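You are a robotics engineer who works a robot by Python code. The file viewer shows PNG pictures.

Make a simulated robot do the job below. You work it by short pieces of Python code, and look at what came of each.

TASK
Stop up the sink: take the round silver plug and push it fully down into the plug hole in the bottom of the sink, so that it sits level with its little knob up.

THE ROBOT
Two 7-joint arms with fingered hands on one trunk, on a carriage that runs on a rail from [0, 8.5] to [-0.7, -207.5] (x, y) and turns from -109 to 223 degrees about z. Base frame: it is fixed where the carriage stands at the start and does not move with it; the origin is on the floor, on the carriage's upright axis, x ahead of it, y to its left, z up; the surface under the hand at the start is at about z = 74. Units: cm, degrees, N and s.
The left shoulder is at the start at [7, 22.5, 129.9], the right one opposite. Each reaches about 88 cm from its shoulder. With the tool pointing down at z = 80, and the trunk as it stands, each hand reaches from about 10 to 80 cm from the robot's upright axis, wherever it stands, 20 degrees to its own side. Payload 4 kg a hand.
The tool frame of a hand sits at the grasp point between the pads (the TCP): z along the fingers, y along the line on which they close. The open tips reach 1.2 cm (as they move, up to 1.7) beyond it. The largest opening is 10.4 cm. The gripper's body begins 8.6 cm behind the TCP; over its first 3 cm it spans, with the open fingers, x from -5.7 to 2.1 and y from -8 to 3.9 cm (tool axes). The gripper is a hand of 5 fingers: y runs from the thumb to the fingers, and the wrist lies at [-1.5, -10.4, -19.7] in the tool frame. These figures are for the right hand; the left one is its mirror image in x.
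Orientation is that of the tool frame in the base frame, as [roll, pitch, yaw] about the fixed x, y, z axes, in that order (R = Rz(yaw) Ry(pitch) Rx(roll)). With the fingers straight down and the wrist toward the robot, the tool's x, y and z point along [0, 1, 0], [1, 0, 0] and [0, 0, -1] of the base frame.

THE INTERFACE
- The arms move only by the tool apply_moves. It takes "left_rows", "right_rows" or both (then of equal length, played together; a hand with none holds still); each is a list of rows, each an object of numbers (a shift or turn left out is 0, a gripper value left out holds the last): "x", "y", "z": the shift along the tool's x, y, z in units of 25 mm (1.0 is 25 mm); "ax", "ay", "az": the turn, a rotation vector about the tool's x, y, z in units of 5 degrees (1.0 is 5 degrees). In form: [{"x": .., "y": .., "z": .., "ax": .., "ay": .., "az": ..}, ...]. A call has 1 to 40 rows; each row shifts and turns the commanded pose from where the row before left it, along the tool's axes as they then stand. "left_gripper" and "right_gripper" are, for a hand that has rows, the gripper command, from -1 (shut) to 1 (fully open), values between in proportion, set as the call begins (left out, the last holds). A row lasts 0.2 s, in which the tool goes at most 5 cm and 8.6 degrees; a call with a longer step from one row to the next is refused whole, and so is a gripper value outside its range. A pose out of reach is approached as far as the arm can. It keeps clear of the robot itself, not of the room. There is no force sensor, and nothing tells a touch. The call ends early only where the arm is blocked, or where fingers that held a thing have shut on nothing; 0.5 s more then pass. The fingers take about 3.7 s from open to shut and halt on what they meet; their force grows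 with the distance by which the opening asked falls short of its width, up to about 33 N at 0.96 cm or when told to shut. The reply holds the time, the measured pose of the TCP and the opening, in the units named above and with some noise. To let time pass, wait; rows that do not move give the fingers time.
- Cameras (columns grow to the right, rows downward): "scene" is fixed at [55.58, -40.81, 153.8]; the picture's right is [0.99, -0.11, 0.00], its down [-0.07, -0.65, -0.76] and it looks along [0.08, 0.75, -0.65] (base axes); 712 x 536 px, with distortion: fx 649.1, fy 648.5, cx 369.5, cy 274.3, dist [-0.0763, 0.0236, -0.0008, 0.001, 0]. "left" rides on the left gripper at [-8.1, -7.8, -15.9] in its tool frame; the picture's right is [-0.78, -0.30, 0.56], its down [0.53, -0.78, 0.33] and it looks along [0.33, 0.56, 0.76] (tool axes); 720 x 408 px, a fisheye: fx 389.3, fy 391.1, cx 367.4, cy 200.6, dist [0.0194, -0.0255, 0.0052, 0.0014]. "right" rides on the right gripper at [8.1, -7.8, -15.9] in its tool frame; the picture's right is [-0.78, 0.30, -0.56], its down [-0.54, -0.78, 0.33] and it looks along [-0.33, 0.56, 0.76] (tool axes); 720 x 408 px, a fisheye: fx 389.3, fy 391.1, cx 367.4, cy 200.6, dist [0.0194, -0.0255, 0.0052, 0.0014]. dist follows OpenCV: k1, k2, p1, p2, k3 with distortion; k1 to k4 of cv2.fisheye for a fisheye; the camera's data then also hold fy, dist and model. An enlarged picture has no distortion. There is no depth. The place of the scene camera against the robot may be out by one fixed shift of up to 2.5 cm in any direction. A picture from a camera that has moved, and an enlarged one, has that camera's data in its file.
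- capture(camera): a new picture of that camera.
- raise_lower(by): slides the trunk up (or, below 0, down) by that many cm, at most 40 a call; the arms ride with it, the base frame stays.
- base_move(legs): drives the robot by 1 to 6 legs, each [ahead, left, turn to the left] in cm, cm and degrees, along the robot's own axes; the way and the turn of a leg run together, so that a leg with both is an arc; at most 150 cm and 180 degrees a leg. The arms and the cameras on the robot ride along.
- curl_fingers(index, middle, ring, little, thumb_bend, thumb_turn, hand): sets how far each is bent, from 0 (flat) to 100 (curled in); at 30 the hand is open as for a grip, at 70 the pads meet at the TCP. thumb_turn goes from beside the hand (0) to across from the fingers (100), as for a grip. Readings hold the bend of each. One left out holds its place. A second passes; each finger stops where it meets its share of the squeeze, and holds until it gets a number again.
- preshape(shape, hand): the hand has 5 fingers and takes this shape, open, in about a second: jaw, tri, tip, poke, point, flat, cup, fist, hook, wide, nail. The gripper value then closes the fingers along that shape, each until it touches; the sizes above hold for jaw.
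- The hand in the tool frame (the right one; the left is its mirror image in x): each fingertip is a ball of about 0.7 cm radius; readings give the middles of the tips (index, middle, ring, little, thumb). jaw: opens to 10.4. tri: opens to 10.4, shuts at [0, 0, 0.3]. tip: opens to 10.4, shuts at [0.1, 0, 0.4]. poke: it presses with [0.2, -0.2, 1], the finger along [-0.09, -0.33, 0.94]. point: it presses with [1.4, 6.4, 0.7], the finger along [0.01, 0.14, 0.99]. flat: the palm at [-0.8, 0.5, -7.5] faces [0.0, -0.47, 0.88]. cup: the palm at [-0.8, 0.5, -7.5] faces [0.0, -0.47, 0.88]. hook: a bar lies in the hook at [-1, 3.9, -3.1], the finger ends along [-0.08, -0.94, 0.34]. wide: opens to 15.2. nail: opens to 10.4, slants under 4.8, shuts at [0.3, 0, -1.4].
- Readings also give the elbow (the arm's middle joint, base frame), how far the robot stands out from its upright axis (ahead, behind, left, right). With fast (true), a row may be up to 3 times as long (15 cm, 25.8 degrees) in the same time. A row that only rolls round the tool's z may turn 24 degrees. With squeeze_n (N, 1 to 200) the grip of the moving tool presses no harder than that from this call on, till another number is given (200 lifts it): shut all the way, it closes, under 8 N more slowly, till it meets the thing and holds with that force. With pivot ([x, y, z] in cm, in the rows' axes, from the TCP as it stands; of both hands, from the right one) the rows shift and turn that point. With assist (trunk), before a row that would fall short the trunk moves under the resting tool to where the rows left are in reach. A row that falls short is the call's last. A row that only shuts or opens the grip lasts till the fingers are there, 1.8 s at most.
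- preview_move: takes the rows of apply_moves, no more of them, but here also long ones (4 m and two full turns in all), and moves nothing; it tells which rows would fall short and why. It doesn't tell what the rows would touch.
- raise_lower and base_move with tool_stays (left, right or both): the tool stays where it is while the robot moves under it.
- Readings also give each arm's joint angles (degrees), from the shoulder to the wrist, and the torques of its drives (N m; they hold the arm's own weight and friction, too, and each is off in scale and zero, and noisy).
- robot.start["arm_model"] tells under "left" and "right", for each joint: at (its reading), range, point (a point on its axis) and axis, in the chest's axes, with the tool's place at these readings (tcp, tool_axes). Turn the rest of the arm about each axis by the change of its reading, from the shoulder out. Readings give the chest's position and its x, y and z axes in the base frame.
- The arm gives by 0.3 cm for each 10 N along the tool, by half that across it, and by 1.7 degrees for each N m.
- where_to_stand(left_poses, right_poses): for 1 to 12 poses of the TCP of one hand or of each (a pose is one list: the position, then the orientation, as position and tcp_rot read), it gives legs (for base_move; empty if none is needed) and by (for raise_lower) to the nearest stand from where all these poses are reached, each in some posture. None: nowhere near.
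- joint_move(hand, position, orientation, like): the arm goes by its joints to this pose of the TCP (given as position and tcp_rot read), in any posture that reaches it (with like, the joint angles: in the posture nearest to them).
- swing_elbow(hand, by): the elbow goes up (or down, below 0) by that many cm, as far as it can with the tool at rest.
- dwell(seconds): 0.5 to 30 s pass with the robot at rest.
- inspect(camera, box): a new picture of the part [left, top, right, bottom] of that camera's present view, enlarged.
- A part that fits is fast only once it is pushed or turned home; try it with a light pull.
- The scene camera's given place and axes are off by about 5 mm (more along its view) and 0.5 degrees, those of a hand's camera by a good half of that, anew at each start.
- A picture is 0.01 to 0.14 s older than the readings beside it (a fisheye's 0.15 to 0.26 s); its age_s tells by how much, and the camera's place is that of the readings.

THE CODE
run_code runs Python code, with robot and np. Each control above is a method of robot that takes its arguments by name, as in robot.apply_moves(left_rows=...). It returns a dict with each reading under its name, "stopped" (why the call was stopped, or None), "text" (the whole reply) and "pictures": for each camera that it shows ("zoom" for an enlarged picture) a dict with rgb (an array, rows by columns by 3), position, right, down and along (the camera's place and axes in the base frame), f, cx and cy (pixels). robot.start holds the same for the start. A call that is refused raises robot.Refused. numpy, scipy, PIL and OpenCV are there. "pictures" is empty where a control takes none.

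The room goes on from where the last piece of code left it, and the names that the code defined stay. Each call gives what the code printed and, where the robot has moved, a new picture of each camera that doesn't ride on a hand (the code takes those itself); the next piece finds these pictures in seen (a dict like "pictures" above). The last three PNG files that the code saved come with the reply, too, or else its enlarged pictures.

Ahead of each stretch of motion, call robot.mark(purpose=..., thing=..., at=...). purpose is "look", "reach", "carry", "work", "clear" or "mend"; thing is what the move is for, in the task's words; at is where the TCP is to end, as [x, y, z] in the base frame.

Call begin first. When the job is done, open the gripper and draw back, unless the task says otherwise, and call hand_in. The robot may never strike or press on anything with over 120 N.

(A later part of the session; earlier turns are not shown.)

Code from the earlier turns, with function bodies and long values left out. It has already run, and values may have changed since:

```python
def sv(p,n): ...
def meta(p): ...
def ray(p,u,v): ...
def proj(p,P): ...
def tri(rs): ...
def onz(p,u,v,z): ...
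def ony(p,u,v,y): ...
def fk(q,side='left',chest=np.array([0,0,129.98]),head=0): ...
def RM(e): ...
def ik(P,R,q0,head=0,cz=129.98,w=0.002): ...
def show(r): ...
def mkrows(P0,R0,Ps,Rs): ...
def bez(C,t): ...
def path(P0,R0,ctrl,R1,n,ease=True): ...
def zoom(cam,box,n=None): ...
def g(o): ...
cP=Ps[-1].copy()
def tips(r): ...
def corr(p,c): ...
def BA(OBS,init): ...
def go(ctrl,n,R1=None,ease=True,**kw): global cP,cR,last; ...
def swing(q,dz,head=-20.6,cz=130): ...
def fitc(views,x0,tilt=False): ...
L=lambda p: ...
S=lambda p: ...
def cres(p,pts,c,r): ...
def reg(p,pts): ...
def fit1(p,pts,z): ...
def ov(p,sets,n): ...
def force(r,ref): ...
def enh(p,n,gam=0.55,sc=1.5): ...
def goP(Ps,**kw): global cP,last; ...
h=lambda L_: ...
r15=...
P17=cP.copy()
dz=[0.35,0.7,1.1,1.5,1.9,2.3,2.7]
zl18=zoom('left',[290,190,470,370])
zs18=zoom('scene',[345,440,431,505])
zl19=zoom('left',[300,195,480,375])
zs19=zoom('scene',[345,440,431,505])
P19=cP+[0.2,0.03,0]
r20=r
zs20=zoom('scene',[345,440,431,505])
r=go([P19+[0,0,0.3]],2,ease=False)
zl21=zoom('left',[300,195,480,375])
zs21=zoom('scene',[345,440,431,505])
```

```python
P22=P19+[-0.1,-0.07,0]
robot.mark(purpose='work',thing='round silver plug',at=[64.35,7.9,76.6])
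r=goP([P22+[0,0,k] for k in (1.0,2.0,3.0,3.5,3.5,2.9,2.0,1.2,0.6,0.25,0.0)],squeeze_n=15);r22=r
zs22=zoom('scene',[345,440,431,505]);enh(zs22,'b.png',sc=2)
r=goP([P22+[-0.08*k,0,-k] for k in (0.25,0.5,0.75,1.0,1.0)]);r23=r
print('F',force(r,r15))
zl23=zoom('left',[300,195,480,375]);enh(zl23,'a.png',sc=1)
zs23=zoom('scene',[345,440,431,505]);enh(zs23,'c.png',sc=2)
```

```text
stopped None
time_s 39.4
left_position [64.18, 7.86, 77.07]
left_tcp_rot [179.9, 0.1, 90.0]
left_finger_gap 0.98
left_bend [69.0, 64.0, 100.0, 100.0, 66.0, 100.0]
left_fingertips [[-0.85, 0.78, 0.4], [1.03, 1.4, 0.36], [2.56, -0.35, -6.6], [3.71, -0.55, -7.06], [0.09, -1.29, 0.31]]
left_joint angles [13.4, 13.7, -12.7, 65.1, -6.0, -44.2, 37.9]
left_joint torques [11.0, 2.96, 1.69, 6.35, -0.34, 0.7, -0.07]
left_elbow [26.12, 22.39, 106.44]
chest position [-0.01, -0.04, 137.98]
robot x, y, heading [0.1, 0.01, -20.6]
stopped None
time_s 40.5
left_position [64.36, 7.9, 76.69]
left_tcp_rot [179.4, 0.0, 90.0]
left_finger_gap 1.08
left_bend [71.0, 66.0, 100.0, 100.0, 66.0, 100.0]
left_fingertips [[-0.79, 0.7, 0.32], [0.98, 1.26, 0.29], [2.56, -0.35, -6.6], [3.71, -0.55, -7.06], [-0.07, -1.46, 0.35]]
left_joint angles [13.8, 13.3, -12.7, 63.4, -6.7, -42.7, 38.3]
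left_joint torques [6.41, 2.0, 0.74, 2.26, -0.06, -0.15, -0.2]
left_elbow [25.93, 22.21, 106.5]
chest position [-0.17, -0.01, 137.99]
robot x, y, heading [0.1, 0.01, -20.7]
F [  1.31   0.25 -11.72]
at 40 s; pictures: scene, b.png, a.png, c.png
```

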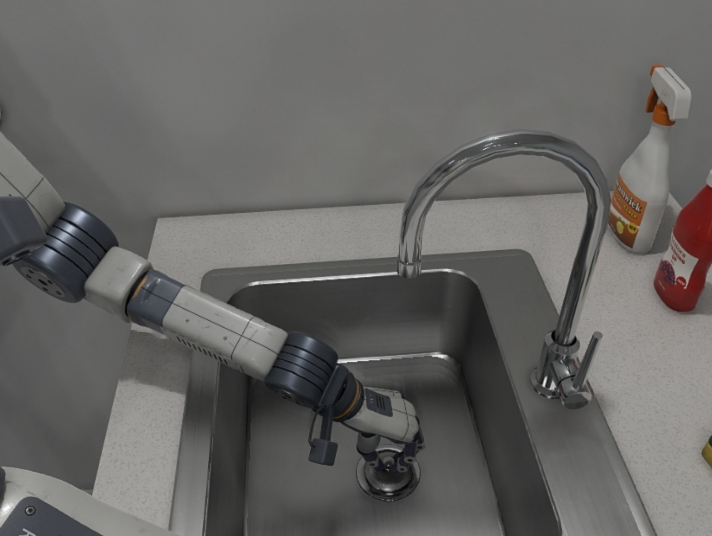

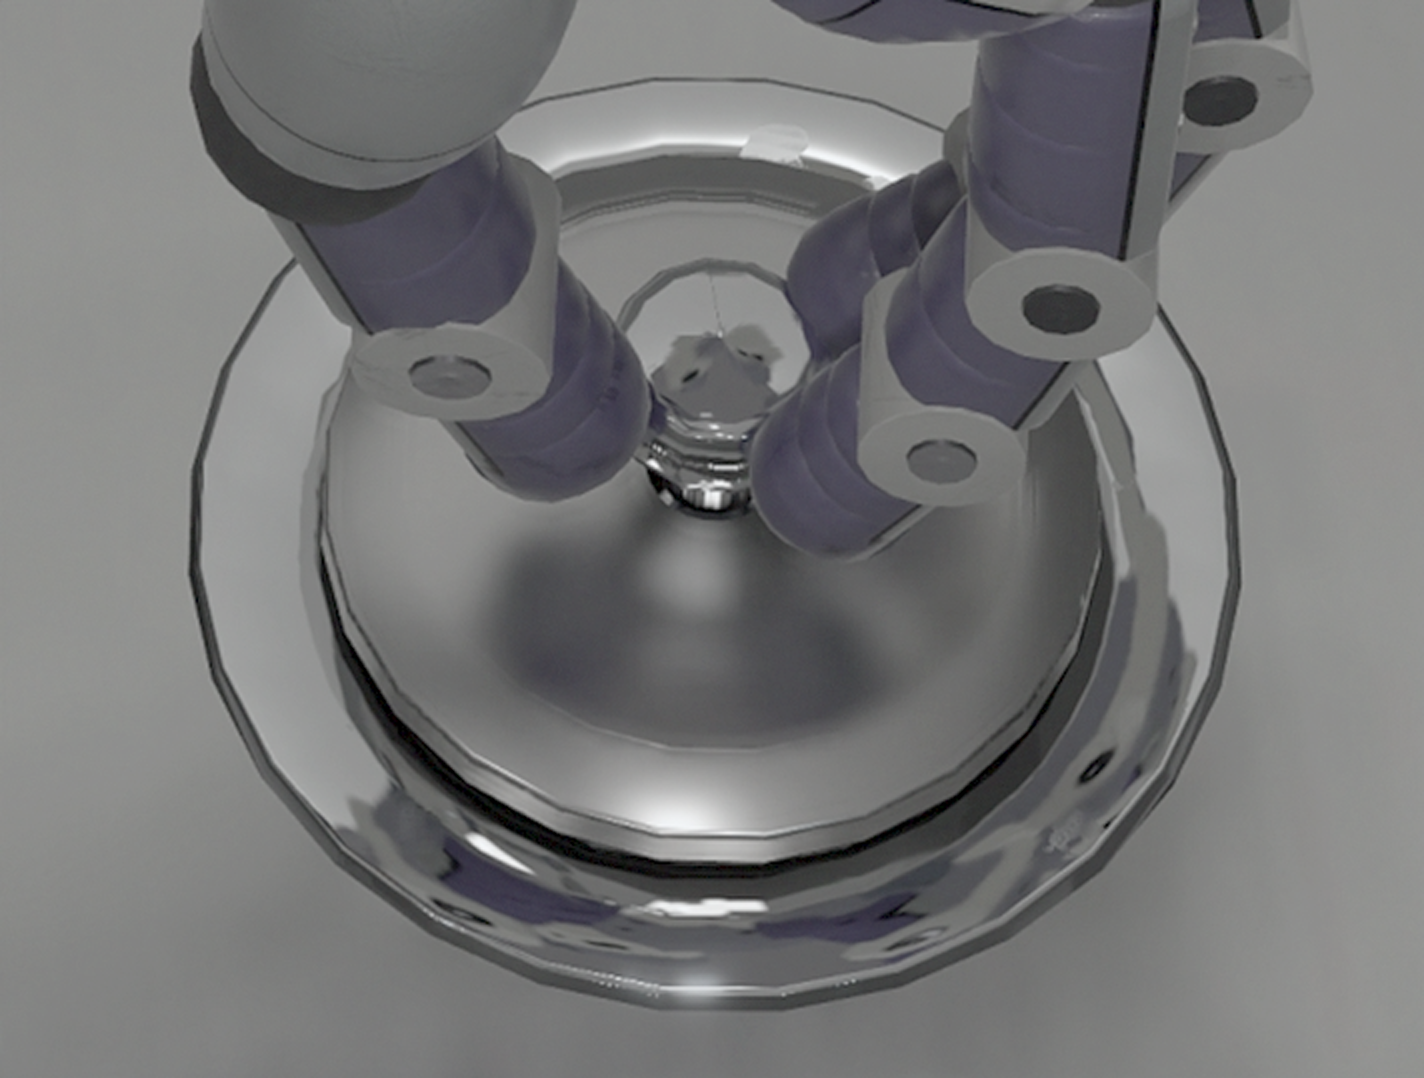

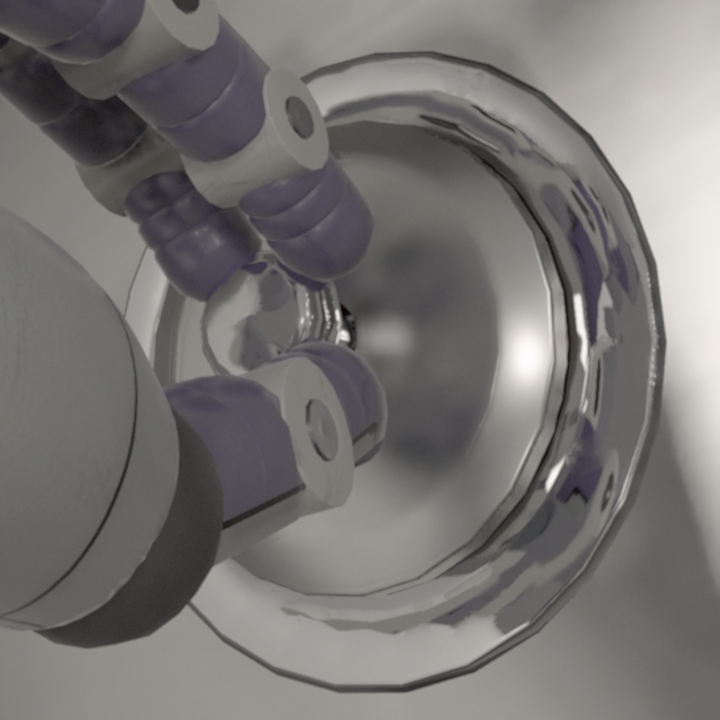

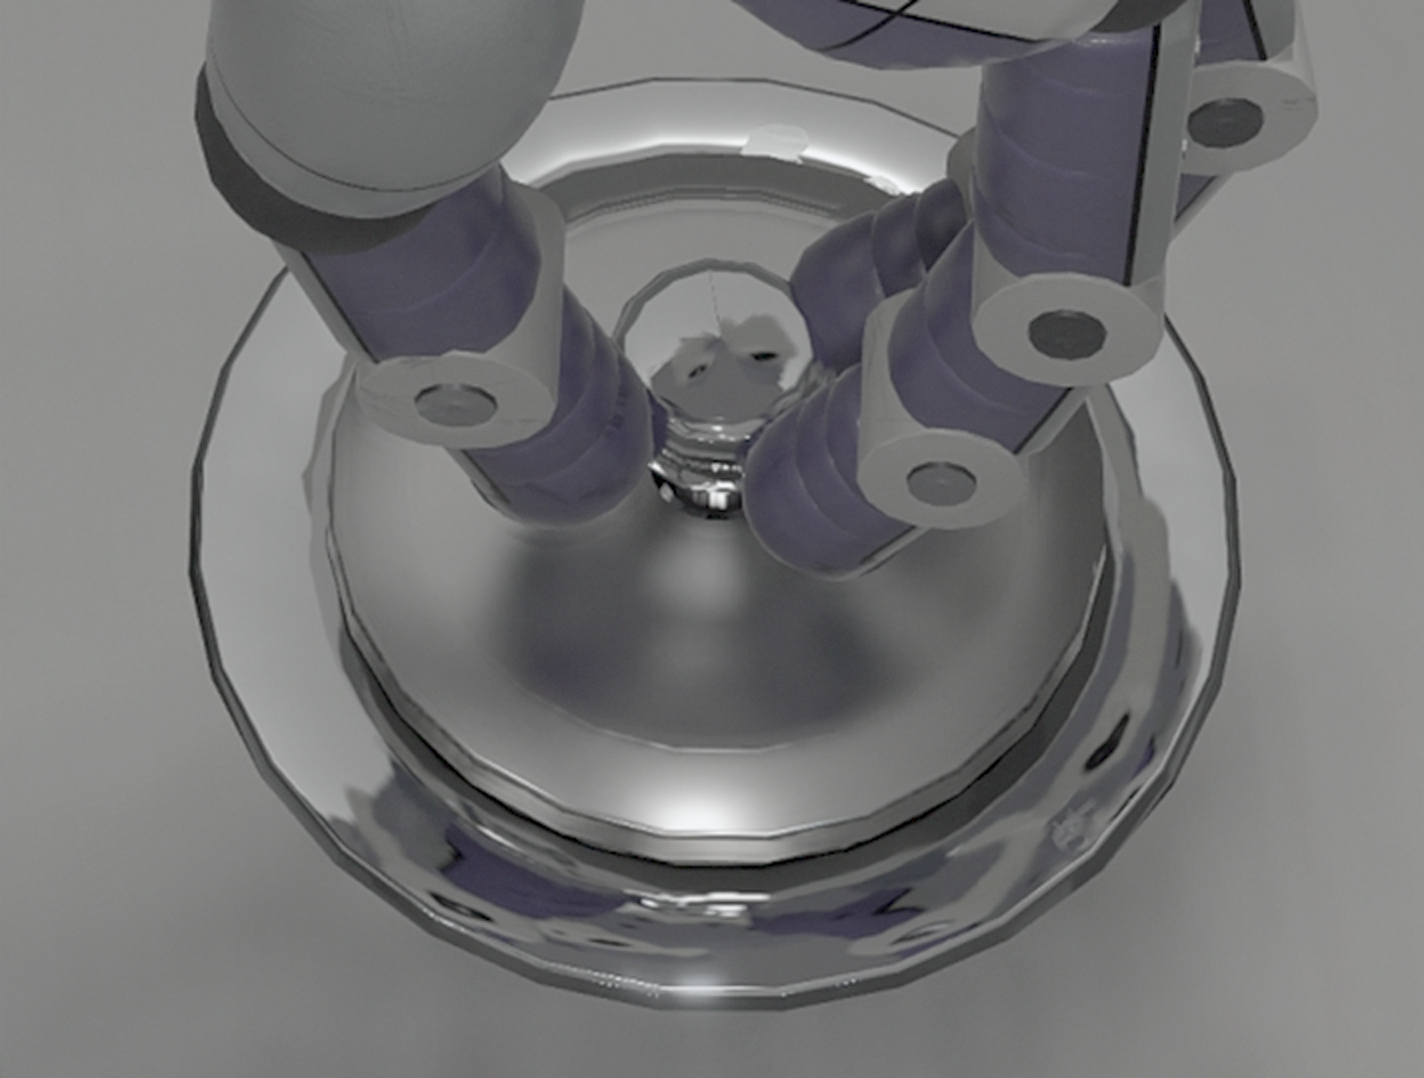

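```python
robot.mark(purpose='work',thing='round silver plug',at=[64.3,7.9,77.1])
r=goP([P22+[-0.04,0,-0.5],P22+[0,0,-0.05],P22+[0,0,0.3]]);r24=r
print('F',force(r,r15))
zl24=zoom('left',[300,195,480,375]);enh(zl24,'a.png',sc=1)
zs24=zoom('scene',[345,440,431,505]);enh(zs24,'c.png',sc=2)
```

```text
stopped None
time_s 41.4
left_position [64.46, 7.9, 77.07]
left_tcp_rot [179.8, -0.1, 90.0]
left_finger_gap 1.07
left_bend [71.0, 64.0, 100.0, 100.0, 66.0, 100.0]
left_fingertips [[-0.79, 0.7, 0.32], [0.97, 1.42, 0.38], [2.56, -0.35, -6.6], [3.71, -0.55, -7.06], [0.13, -1.34, 0.27]]
left_joint angles [13.4, 13.6, -12.6, 65.4, -6.0, -44.5, 37.7]
left_joint torques [10.69, 2.77, 1.8, 7.19, -0.28, 0.65, -0.02]
left_elbow [26.05, 22.37, 106.05]
chest position [-0.03, 0.12, 137.99]
robot x, y, heading [0.1, 0.01, -20.6]
F [-1.77  0.46  2.33]
at 41 s; pictures: scene, a.png, c.png
```

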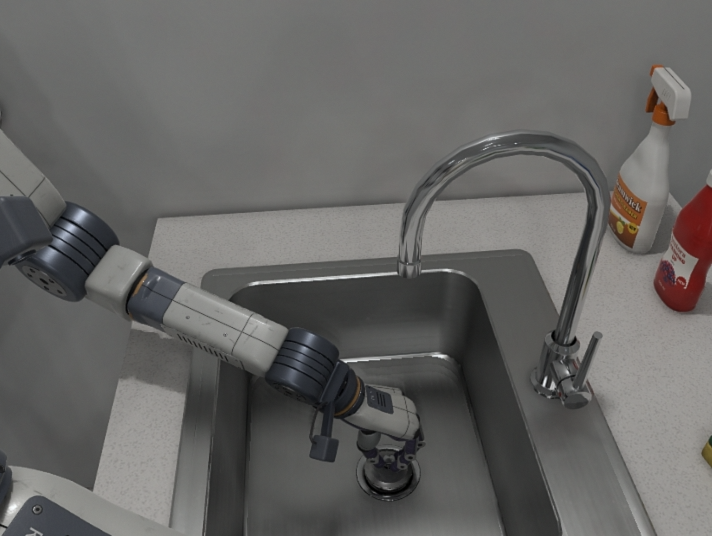

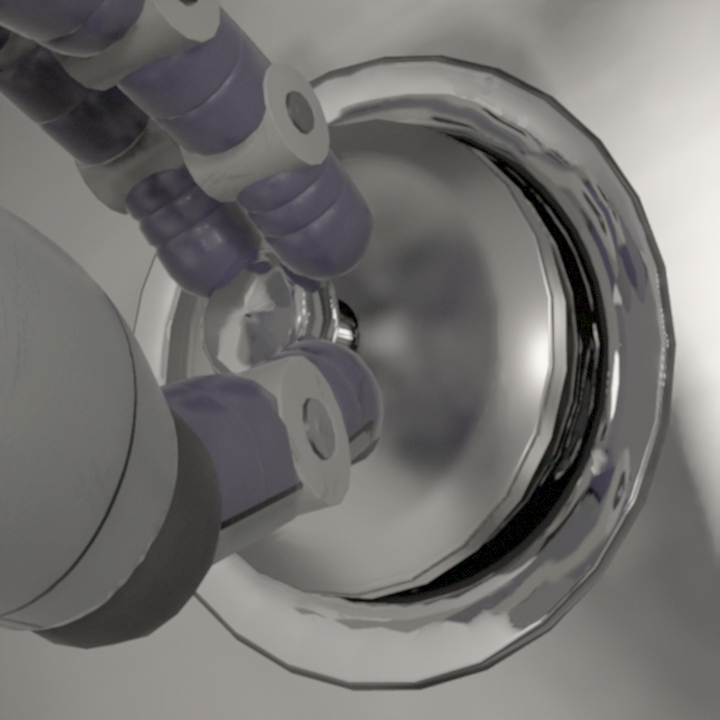

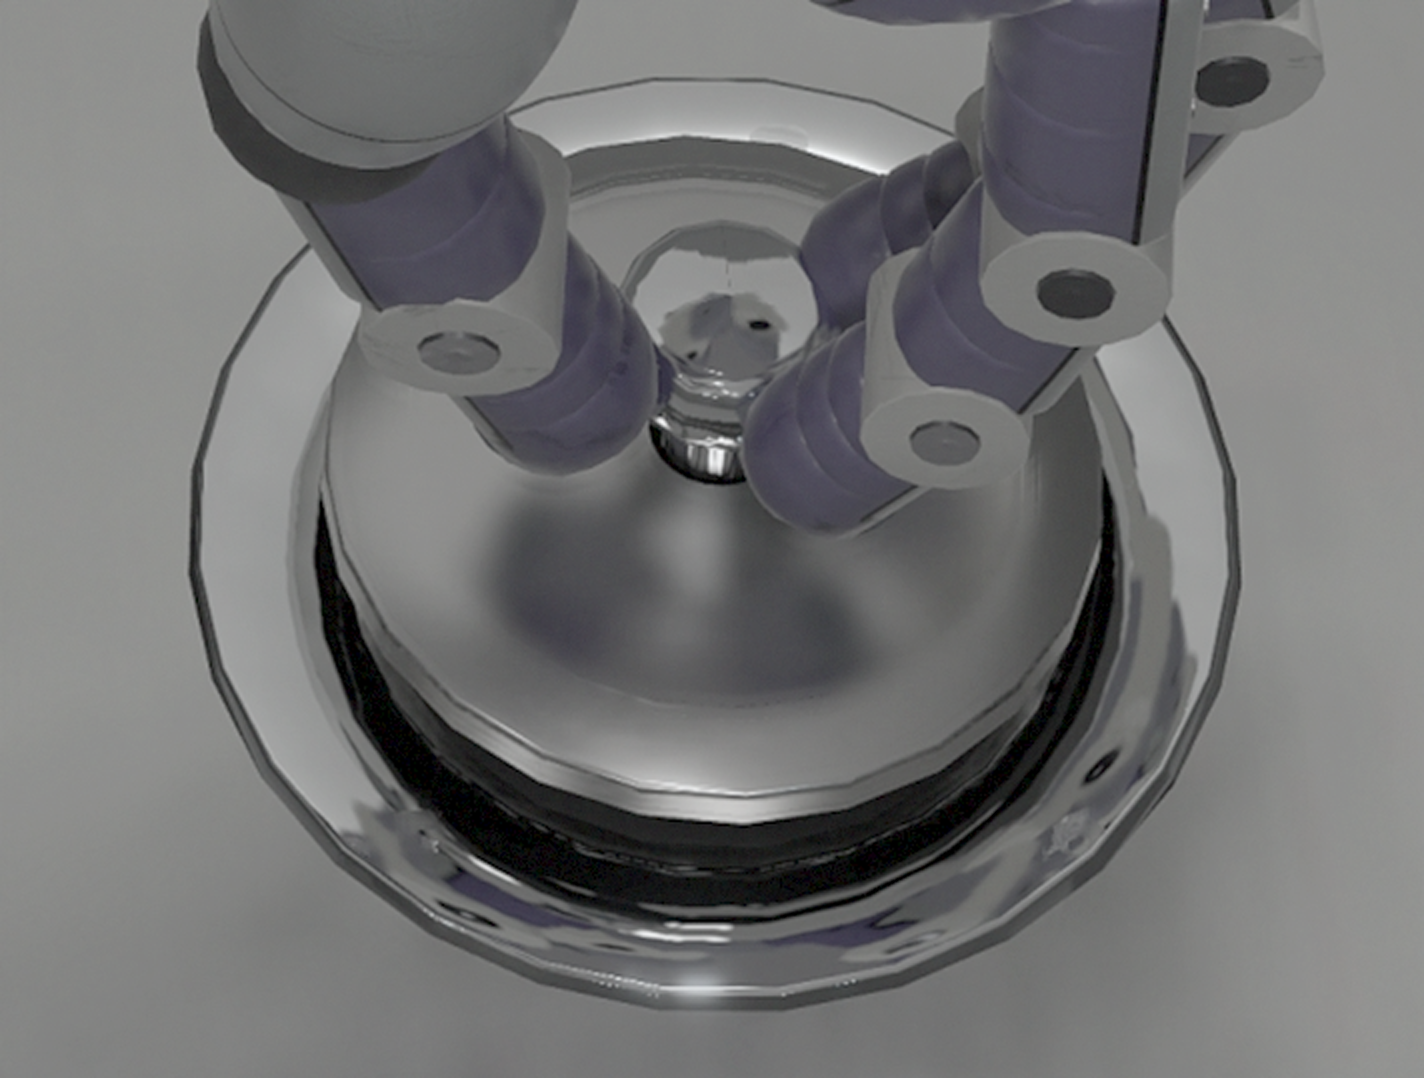

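```python
P25=P22+[-0.03,-0.18,0]
robot.mark(purpose='work',thing='round silver plug',at=[64.3,7.75,76.7])
r=goP([P25+[0,0,0.25],P25+[0,0,0.05],P25+[0,0,-0.2],P25+[0,0,-0.4]]);r25=r
print('F',force(r,r15))
zl25=zoom('left',[300,195,480,375]);enh(zl25,'a.png',sc=1)
zs25=zoom('scene',[345,440,431,505]);enh(zs25,'c.png',sc=2)
```

```text
stopped None
time_s 42.5
left_position [64.39, 7.75, 76.7]
left_tcp_rot [179.7, -0.1, 90.0]
left_finger_gap 0.95
left_bend [70.0, 65.0, 100.0, 100.0, 66.0, 100.0]
left_fingertips [[-0.79, 0.7, 0.32], [0.97, 1.42, 0.38], [2.56, -0.35, -6.6], [3.71, -0.55, -7.06], [0.13, -1.34, 0.27]]
left_joint angles [13.7, 13.2, -12.6, 63.9, -6.7, -43.4, 38.1]
left_joint torques [9.68, 3.97, 2.13, 5.14, -0.21, 0.38, -0.22]
left_elbow [26.24, 21.99, 106.11]
chest position [-0.22, -0.0, 138.1]
robot x, y, heading [0.1, 0.01, -20.7]
F [ 0.25  1.48 -2.99]
at 42 s; pictures: scene, a.png, c.png
```

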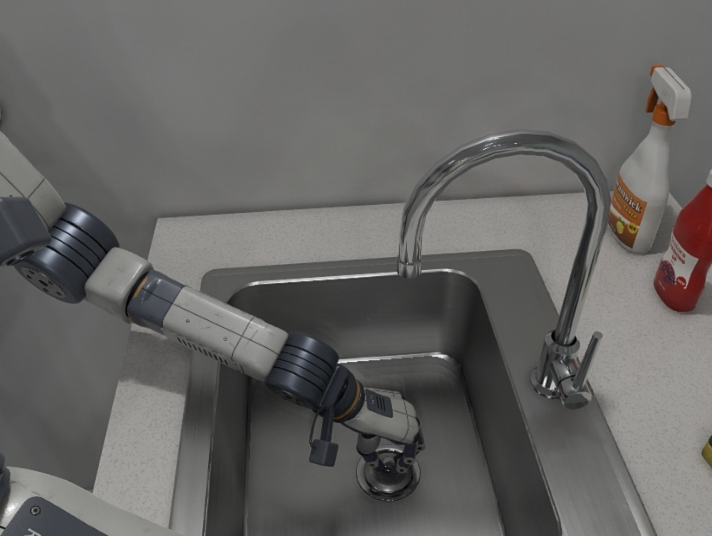

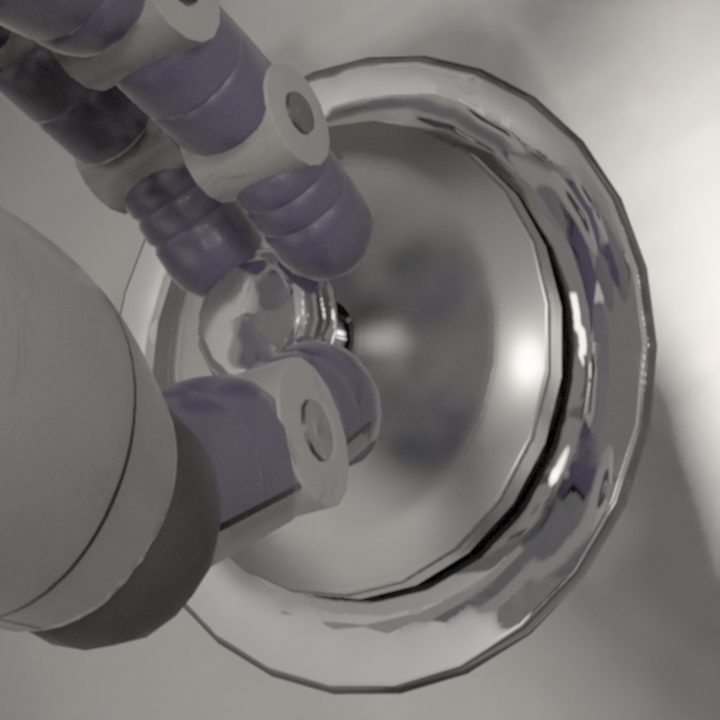

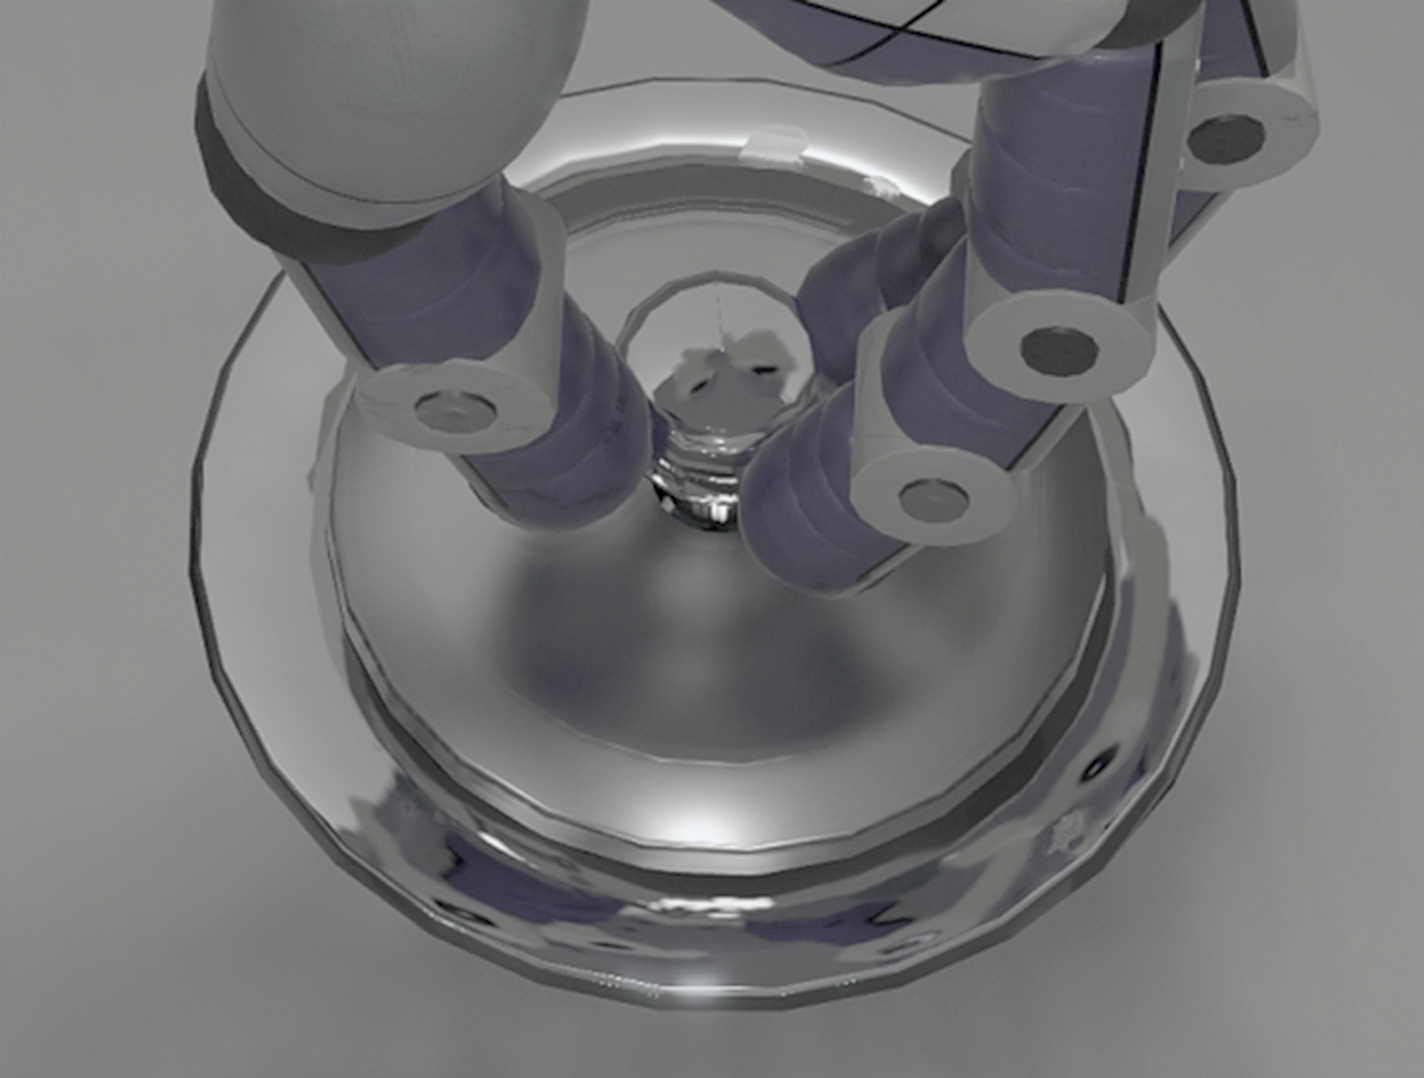

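```python
robot.mark(purpose='work',thing='round silver plug',at=[64.2,8.1,75.8])
a=P25+[0,0,-0.3]
r=goP([a,a,a,0.6*a+0.4*P17,P17+[0,-0.05,0]],left_gripper=g(3.0)); r26=r
zs26=zoom('scene',[345,440,431,505]);enh(zs26,'c.png',sc=2)
```

```text
stopped None
time_s 43.9
left_position [64.39, 8.12, 76.63]
left_tcp_rot [-180.0, 0.0, 90.1]
left_finger_gap 3.0
left_bend [59.0, 58.0, 96.0, 97.0, 59.0, 100.0]
left_fingertips [[-0.86, 2.19, 0.43], [0.91, 2.23, 0.41], [2.54, -0.71, -5.64], [3.74, -0.83, -6.5], [0.0, -2.35, 0.26]]
left_joint angles [13.3, 13.6, -12.5, 64.4, -6.1, -43.4, 37.8]
left_joint torques [10.9, 3.13, 1.36, 7.07, -0.16, 0.56, -0.15]
left_elbow [25.85, 22.37, 106.14]
chest position [-0.03, -0.0, 137.96]
robot x, y, heading [0.1, 0.01, -20.6]
at 44 s; pictures: scene, c.png
```

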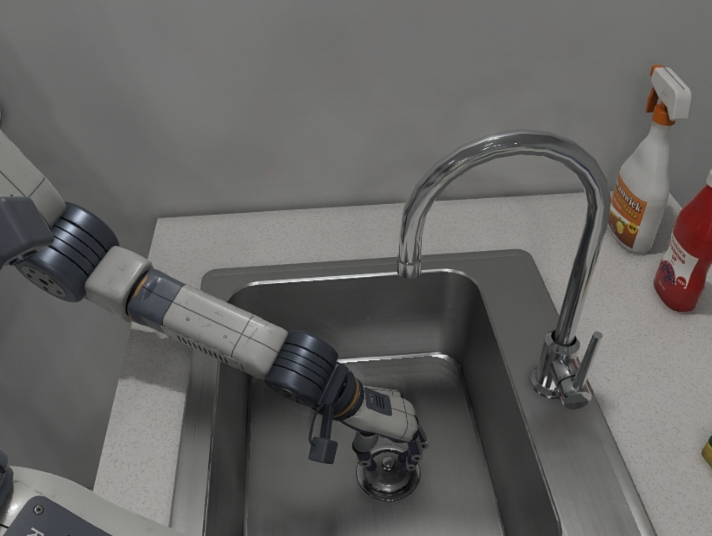

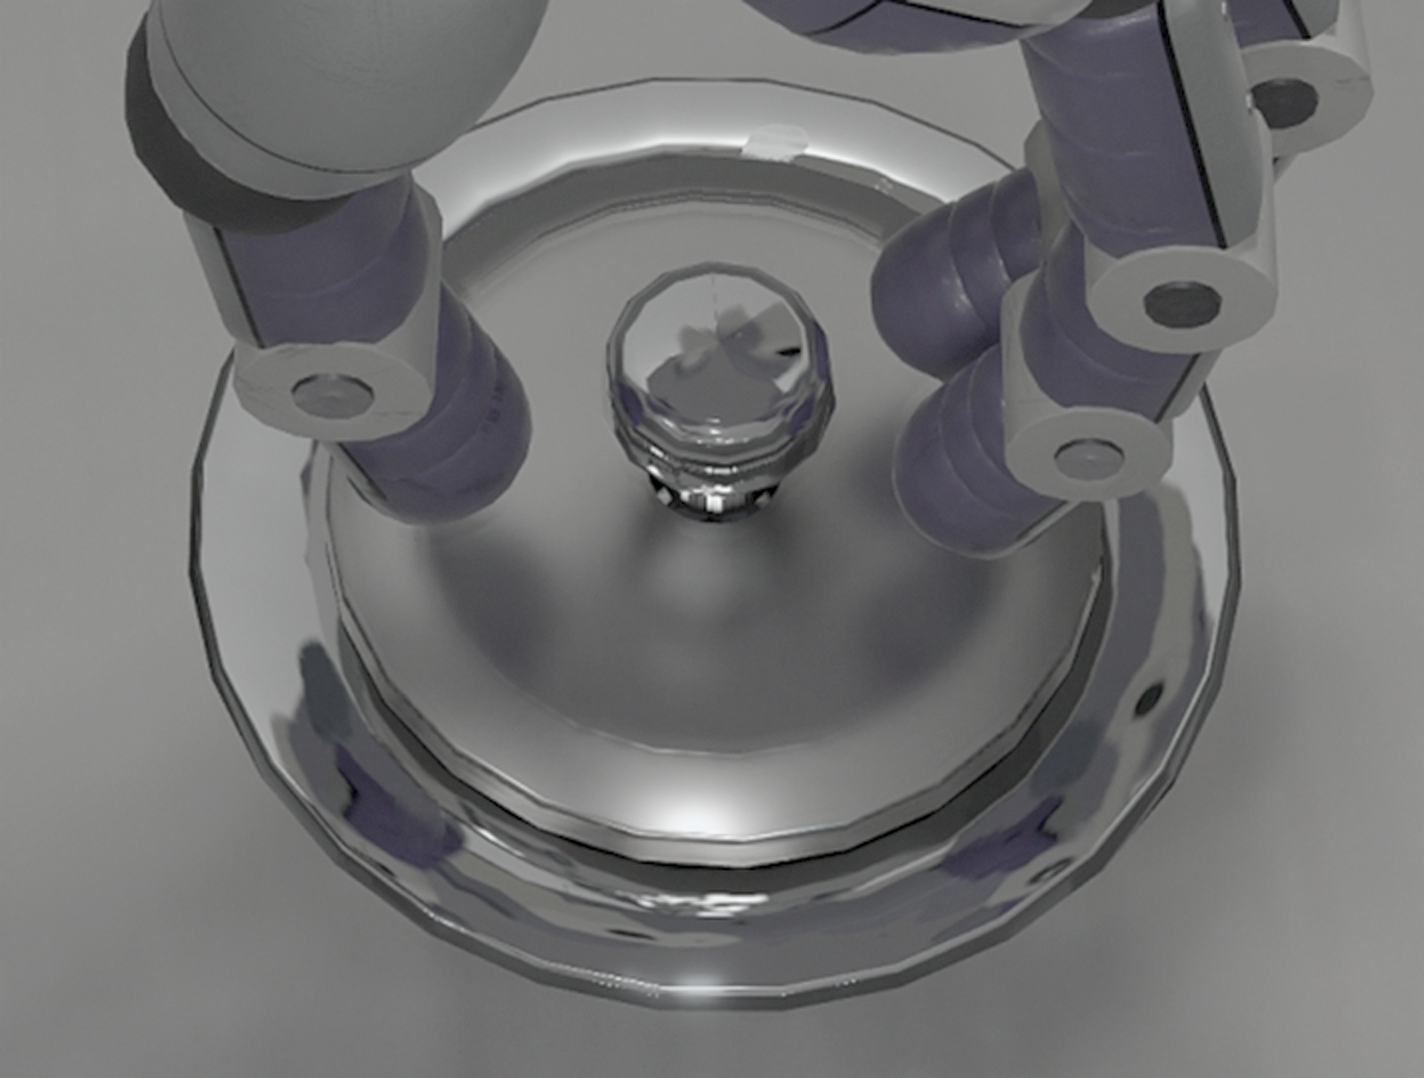

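```python
Q=cP.copy()
robot.mark(purpose='work',thing='round silver plug',at=[64.1,7.9,75.7])
r=goP([Q+[-0.13*k,y,-k] for k,y in zip((0.35,0.6,1.0,1.5,1.9,2.3,2.7),(0,-0.1,-0.17,-0.17,-0.17,-0.17,-0.17))]); r27=r
print('F',force(r,r15))
zs27=zoom('scene',[345,440,431,505]);enh(zs27,'b.png',sc=1)
robot.mark(purpose='clear',thing='round silver plug',at=[64.1,8.0,81])
r=goP([Q+[-0.2,-0.17,-1.5],Q+[-0.08,-0.17,-0.3],Q+[0,-0.17,0.9],Q+[0,-0.17,2.2],Q+[0,-0.1,3.5],Q+[0,0,4.5]])
zl28=zoom('left',[340,200,510,370]);enh(zl28,'a.png',sc=2)
zs28=zoom('scene',[345,440,431,505]);enh(zs28,'c.png',sc=2)
```

```text
stopped None
time_s 45.8
left_position [64.16, 7.64, 75.73]
left_tcp_rot [179.8, 0.3, 90.0]
left_finger_gap 3.21
left_bend [60.0, 63.0, 97.0, 98.0, 55.0, 100.0]
left_fingertips [[-0.81, 1.94, 0.38], [0.83, 1.71, 0.21], [2.44, -0.74, -5.79], [3.6, -0.81, -6.43], [0.35, -2.37, 0.23]]
left_joint angles [14.8, 12.6, -12.6, 60.4, -6.6, -41.0, 37.9]
left_joint torques [-2.39, -1.35, -1.89, -3.92, 0.67, -0.84, -0.23]
left_elbow [26.48, 21.41, 106.25]
chest position [-0.68, -0.07, 137.95]
robot x, y, heading [0.1, 0.01, -20.6]
F [  5.73  -3.89 -33.75]
stopped None
time_s 47.5
left_position [64.05, 7.94, 81.11]
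left_tcp_rot [179.9, -0.1, 90.0]
left_finger_gap 2.89
left_bend [58.0, 59.0, 95.0, 96.0, 59.0, 100.0]
left_fingertips [[-0.91, 2.2, 0.34], [0.99, 2.14, 0.46], [2.54, -0.68, -5.54], [3.66, -0.77, -6.13], [-0.04, -2.34, 0.27]]
left_joint angles [11.5, 14.9, -11.4, 74.9, -4.0, -51.9, 35.6]
left_joint torques [10.68, 3.05, 2.06, 6.5, -0.23, 0.76, -0.16]
left_elbow [25.25, 23.42, 105.99]
chest position [0.13, -0.03, 137.94]
robot x, y, heading [0.1, 0.01, -20.6]
at 48 s; pictures: scene, b.png, a.png, c.png
```

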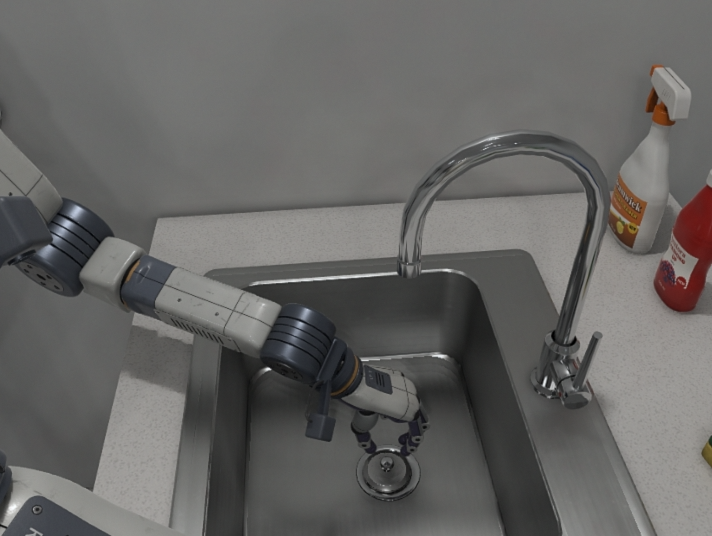

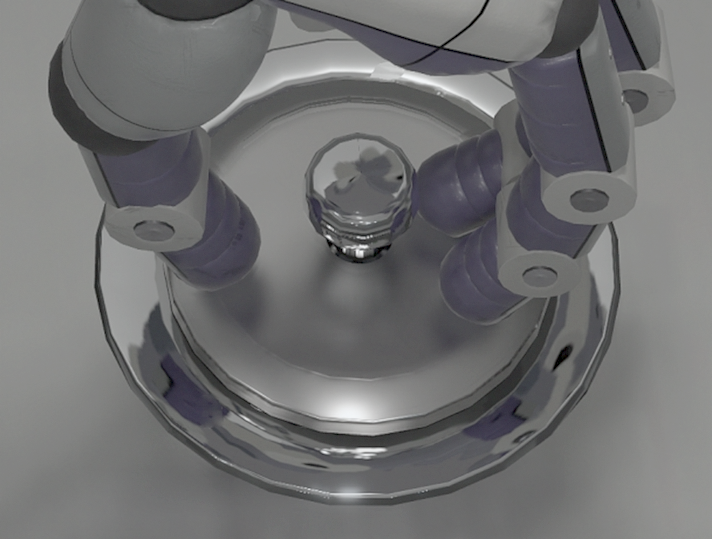

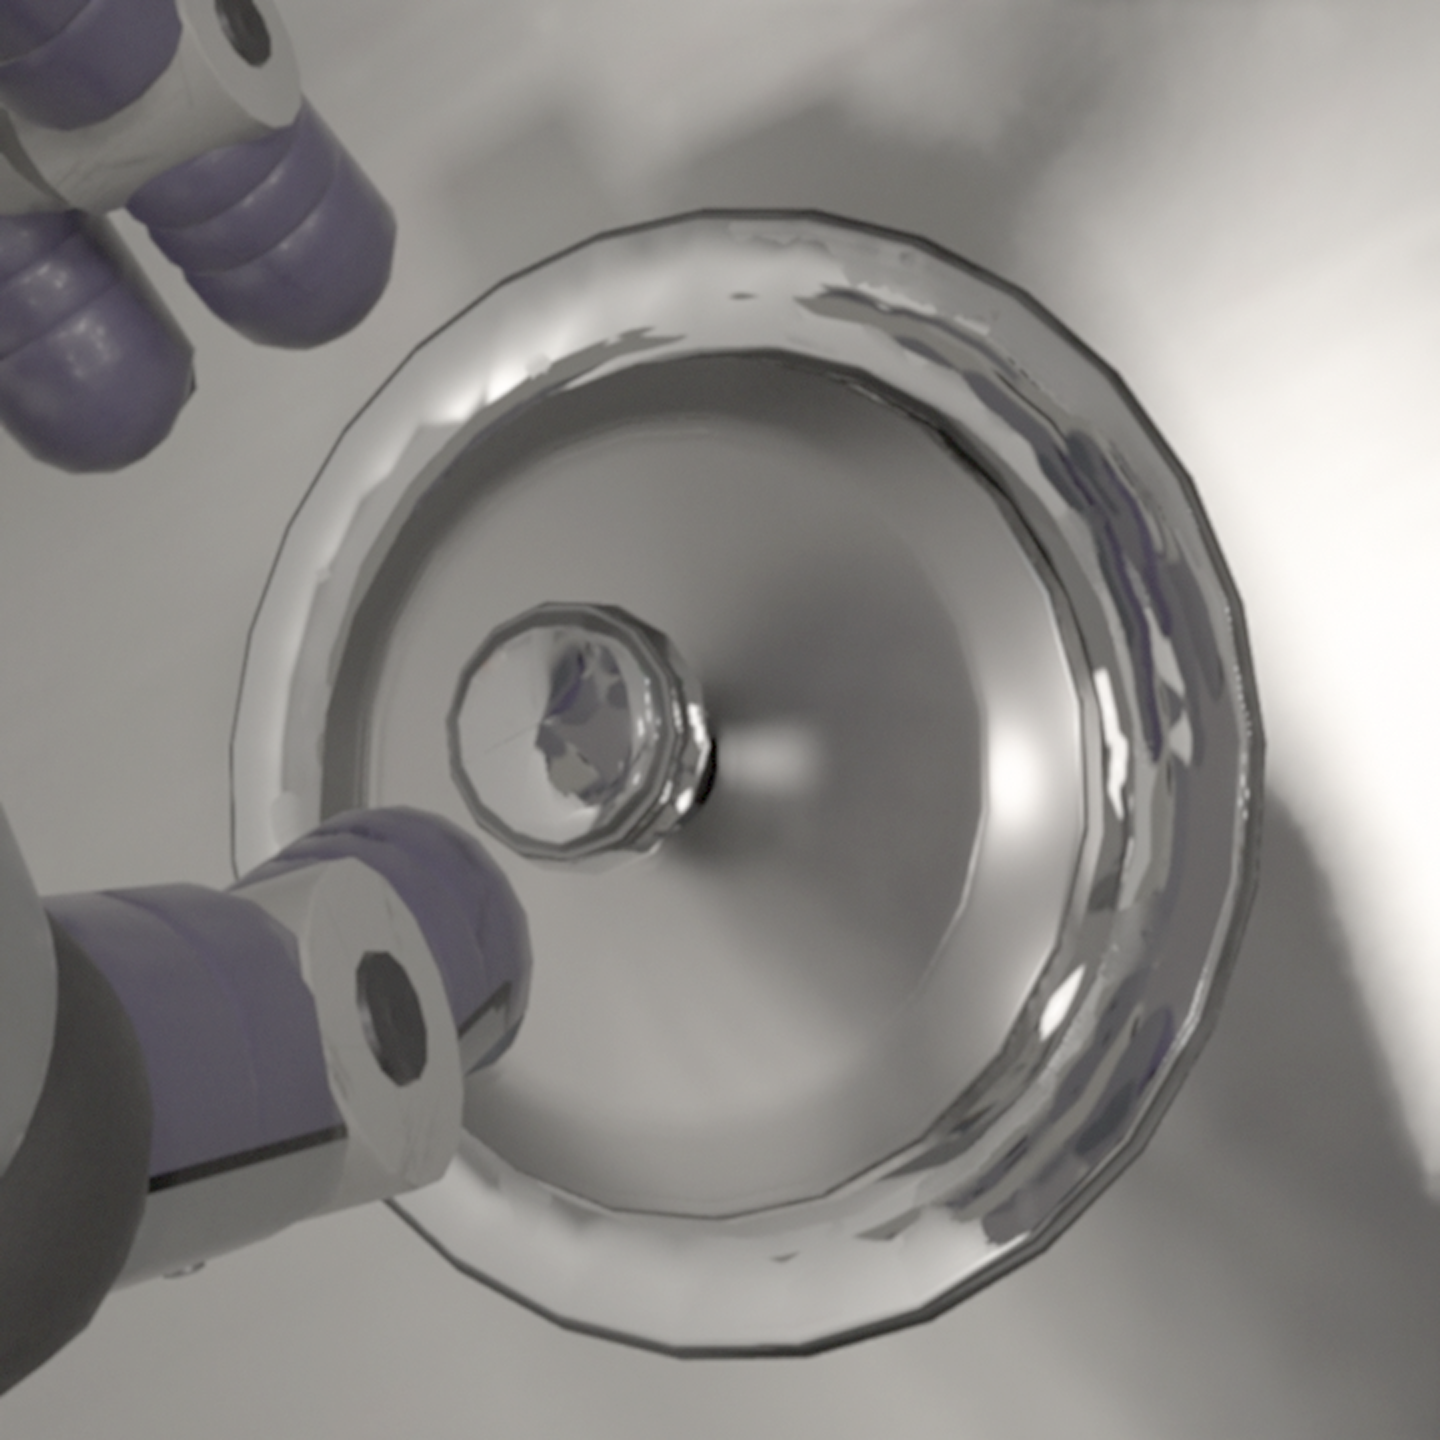

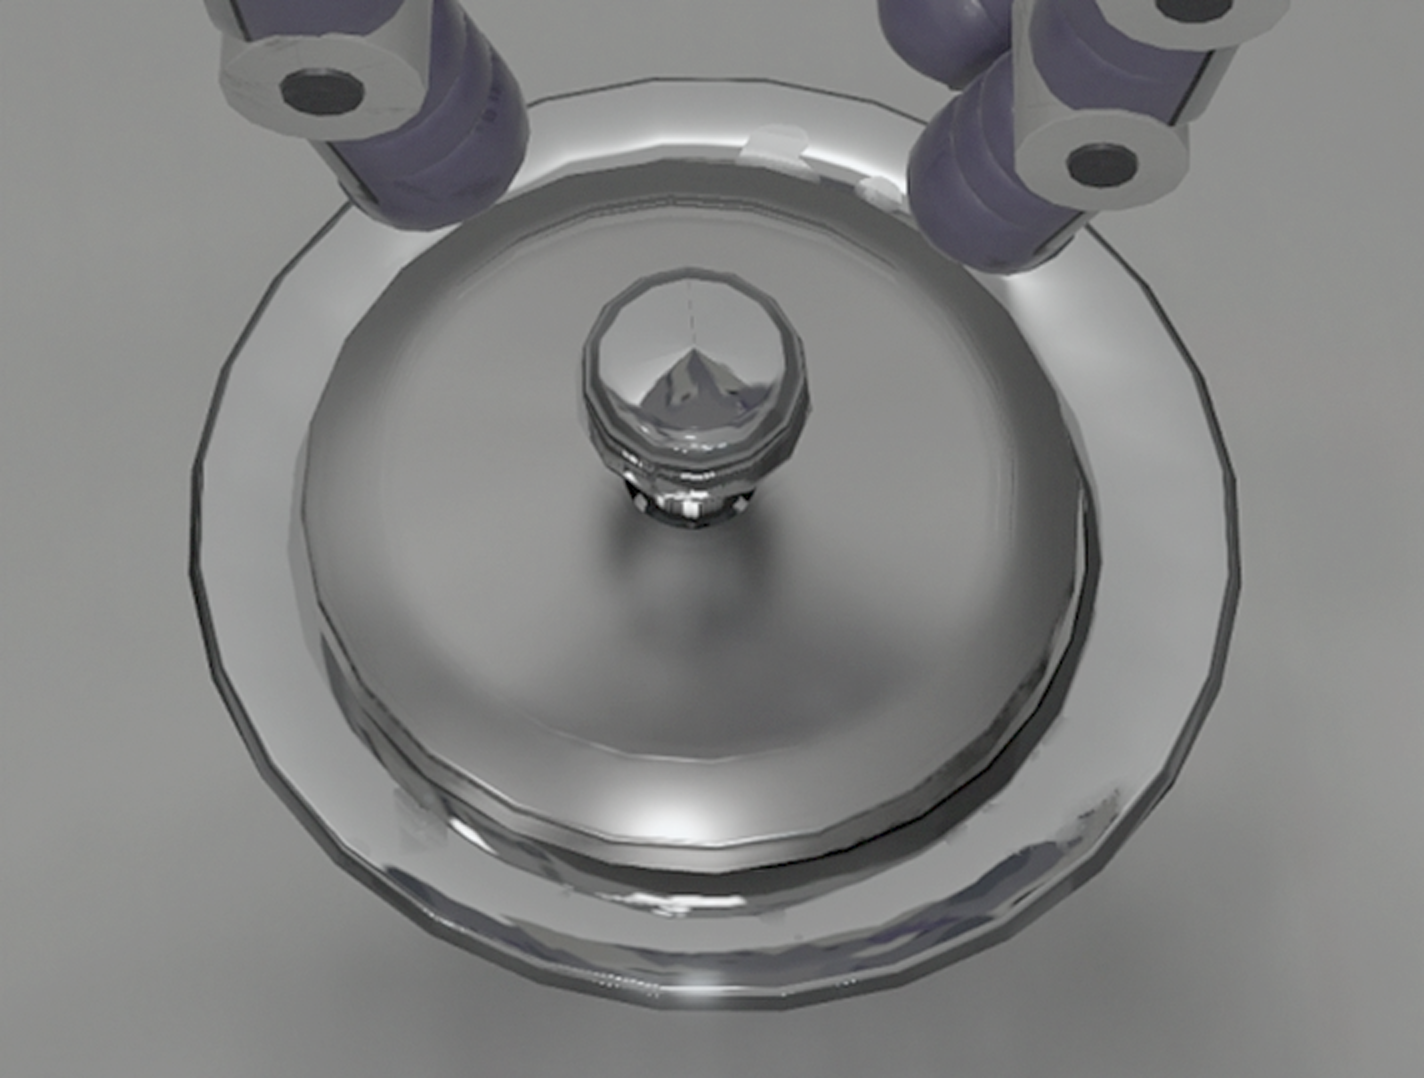

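```python
robot.mark(purpose='mend',thing='round silver plug',at=[64.75,8.15,76.8])
r=goP([[64.05,8.13,80.2],[64.05,8.13,78.9],[64.05,8.13,77.6],[64.1,8.13,76.9],[64.3,8.13,76.75],[64.47,8.13,76.75],[64.6,8.13,76.75]])
zs29=zoom('scene',[345,440,431,505]);enh(zs29,'c.png',sc=2)
```

```text
stopped None
time_s 49.2
left_position [64.69, 8.0, 76.76]
left_tcp_rot [179.9, 0.0, 90.0]
left_finger_gap 2.89
left_bend [58.0, 59.0, 95.0, 96.0, 59.0, 100.0]
left_fingertips [[-0.91, 2.2, 0.34], [0.99, 2.14, 0.46], [2.54, -0.68, -5.54], [3.66, -0.77, -6.13], [-0.04, -2.34, 0.27]]
left_joint angles [14.1, 13.1, -11.7, 63.5, -6.0, -43.4, 36.7]
left_joint torques [11.4, 2.53, 1.71, 6.54, -0.24, 0.67, -0.15]
left_elbow [26.58, 21.99, 106.16]
chest position [0.13, -0.02, 137.94]
robot x, y, heading [0.1, 0.01, -20.6]
at 49 s; pictures: scene, c.png
```

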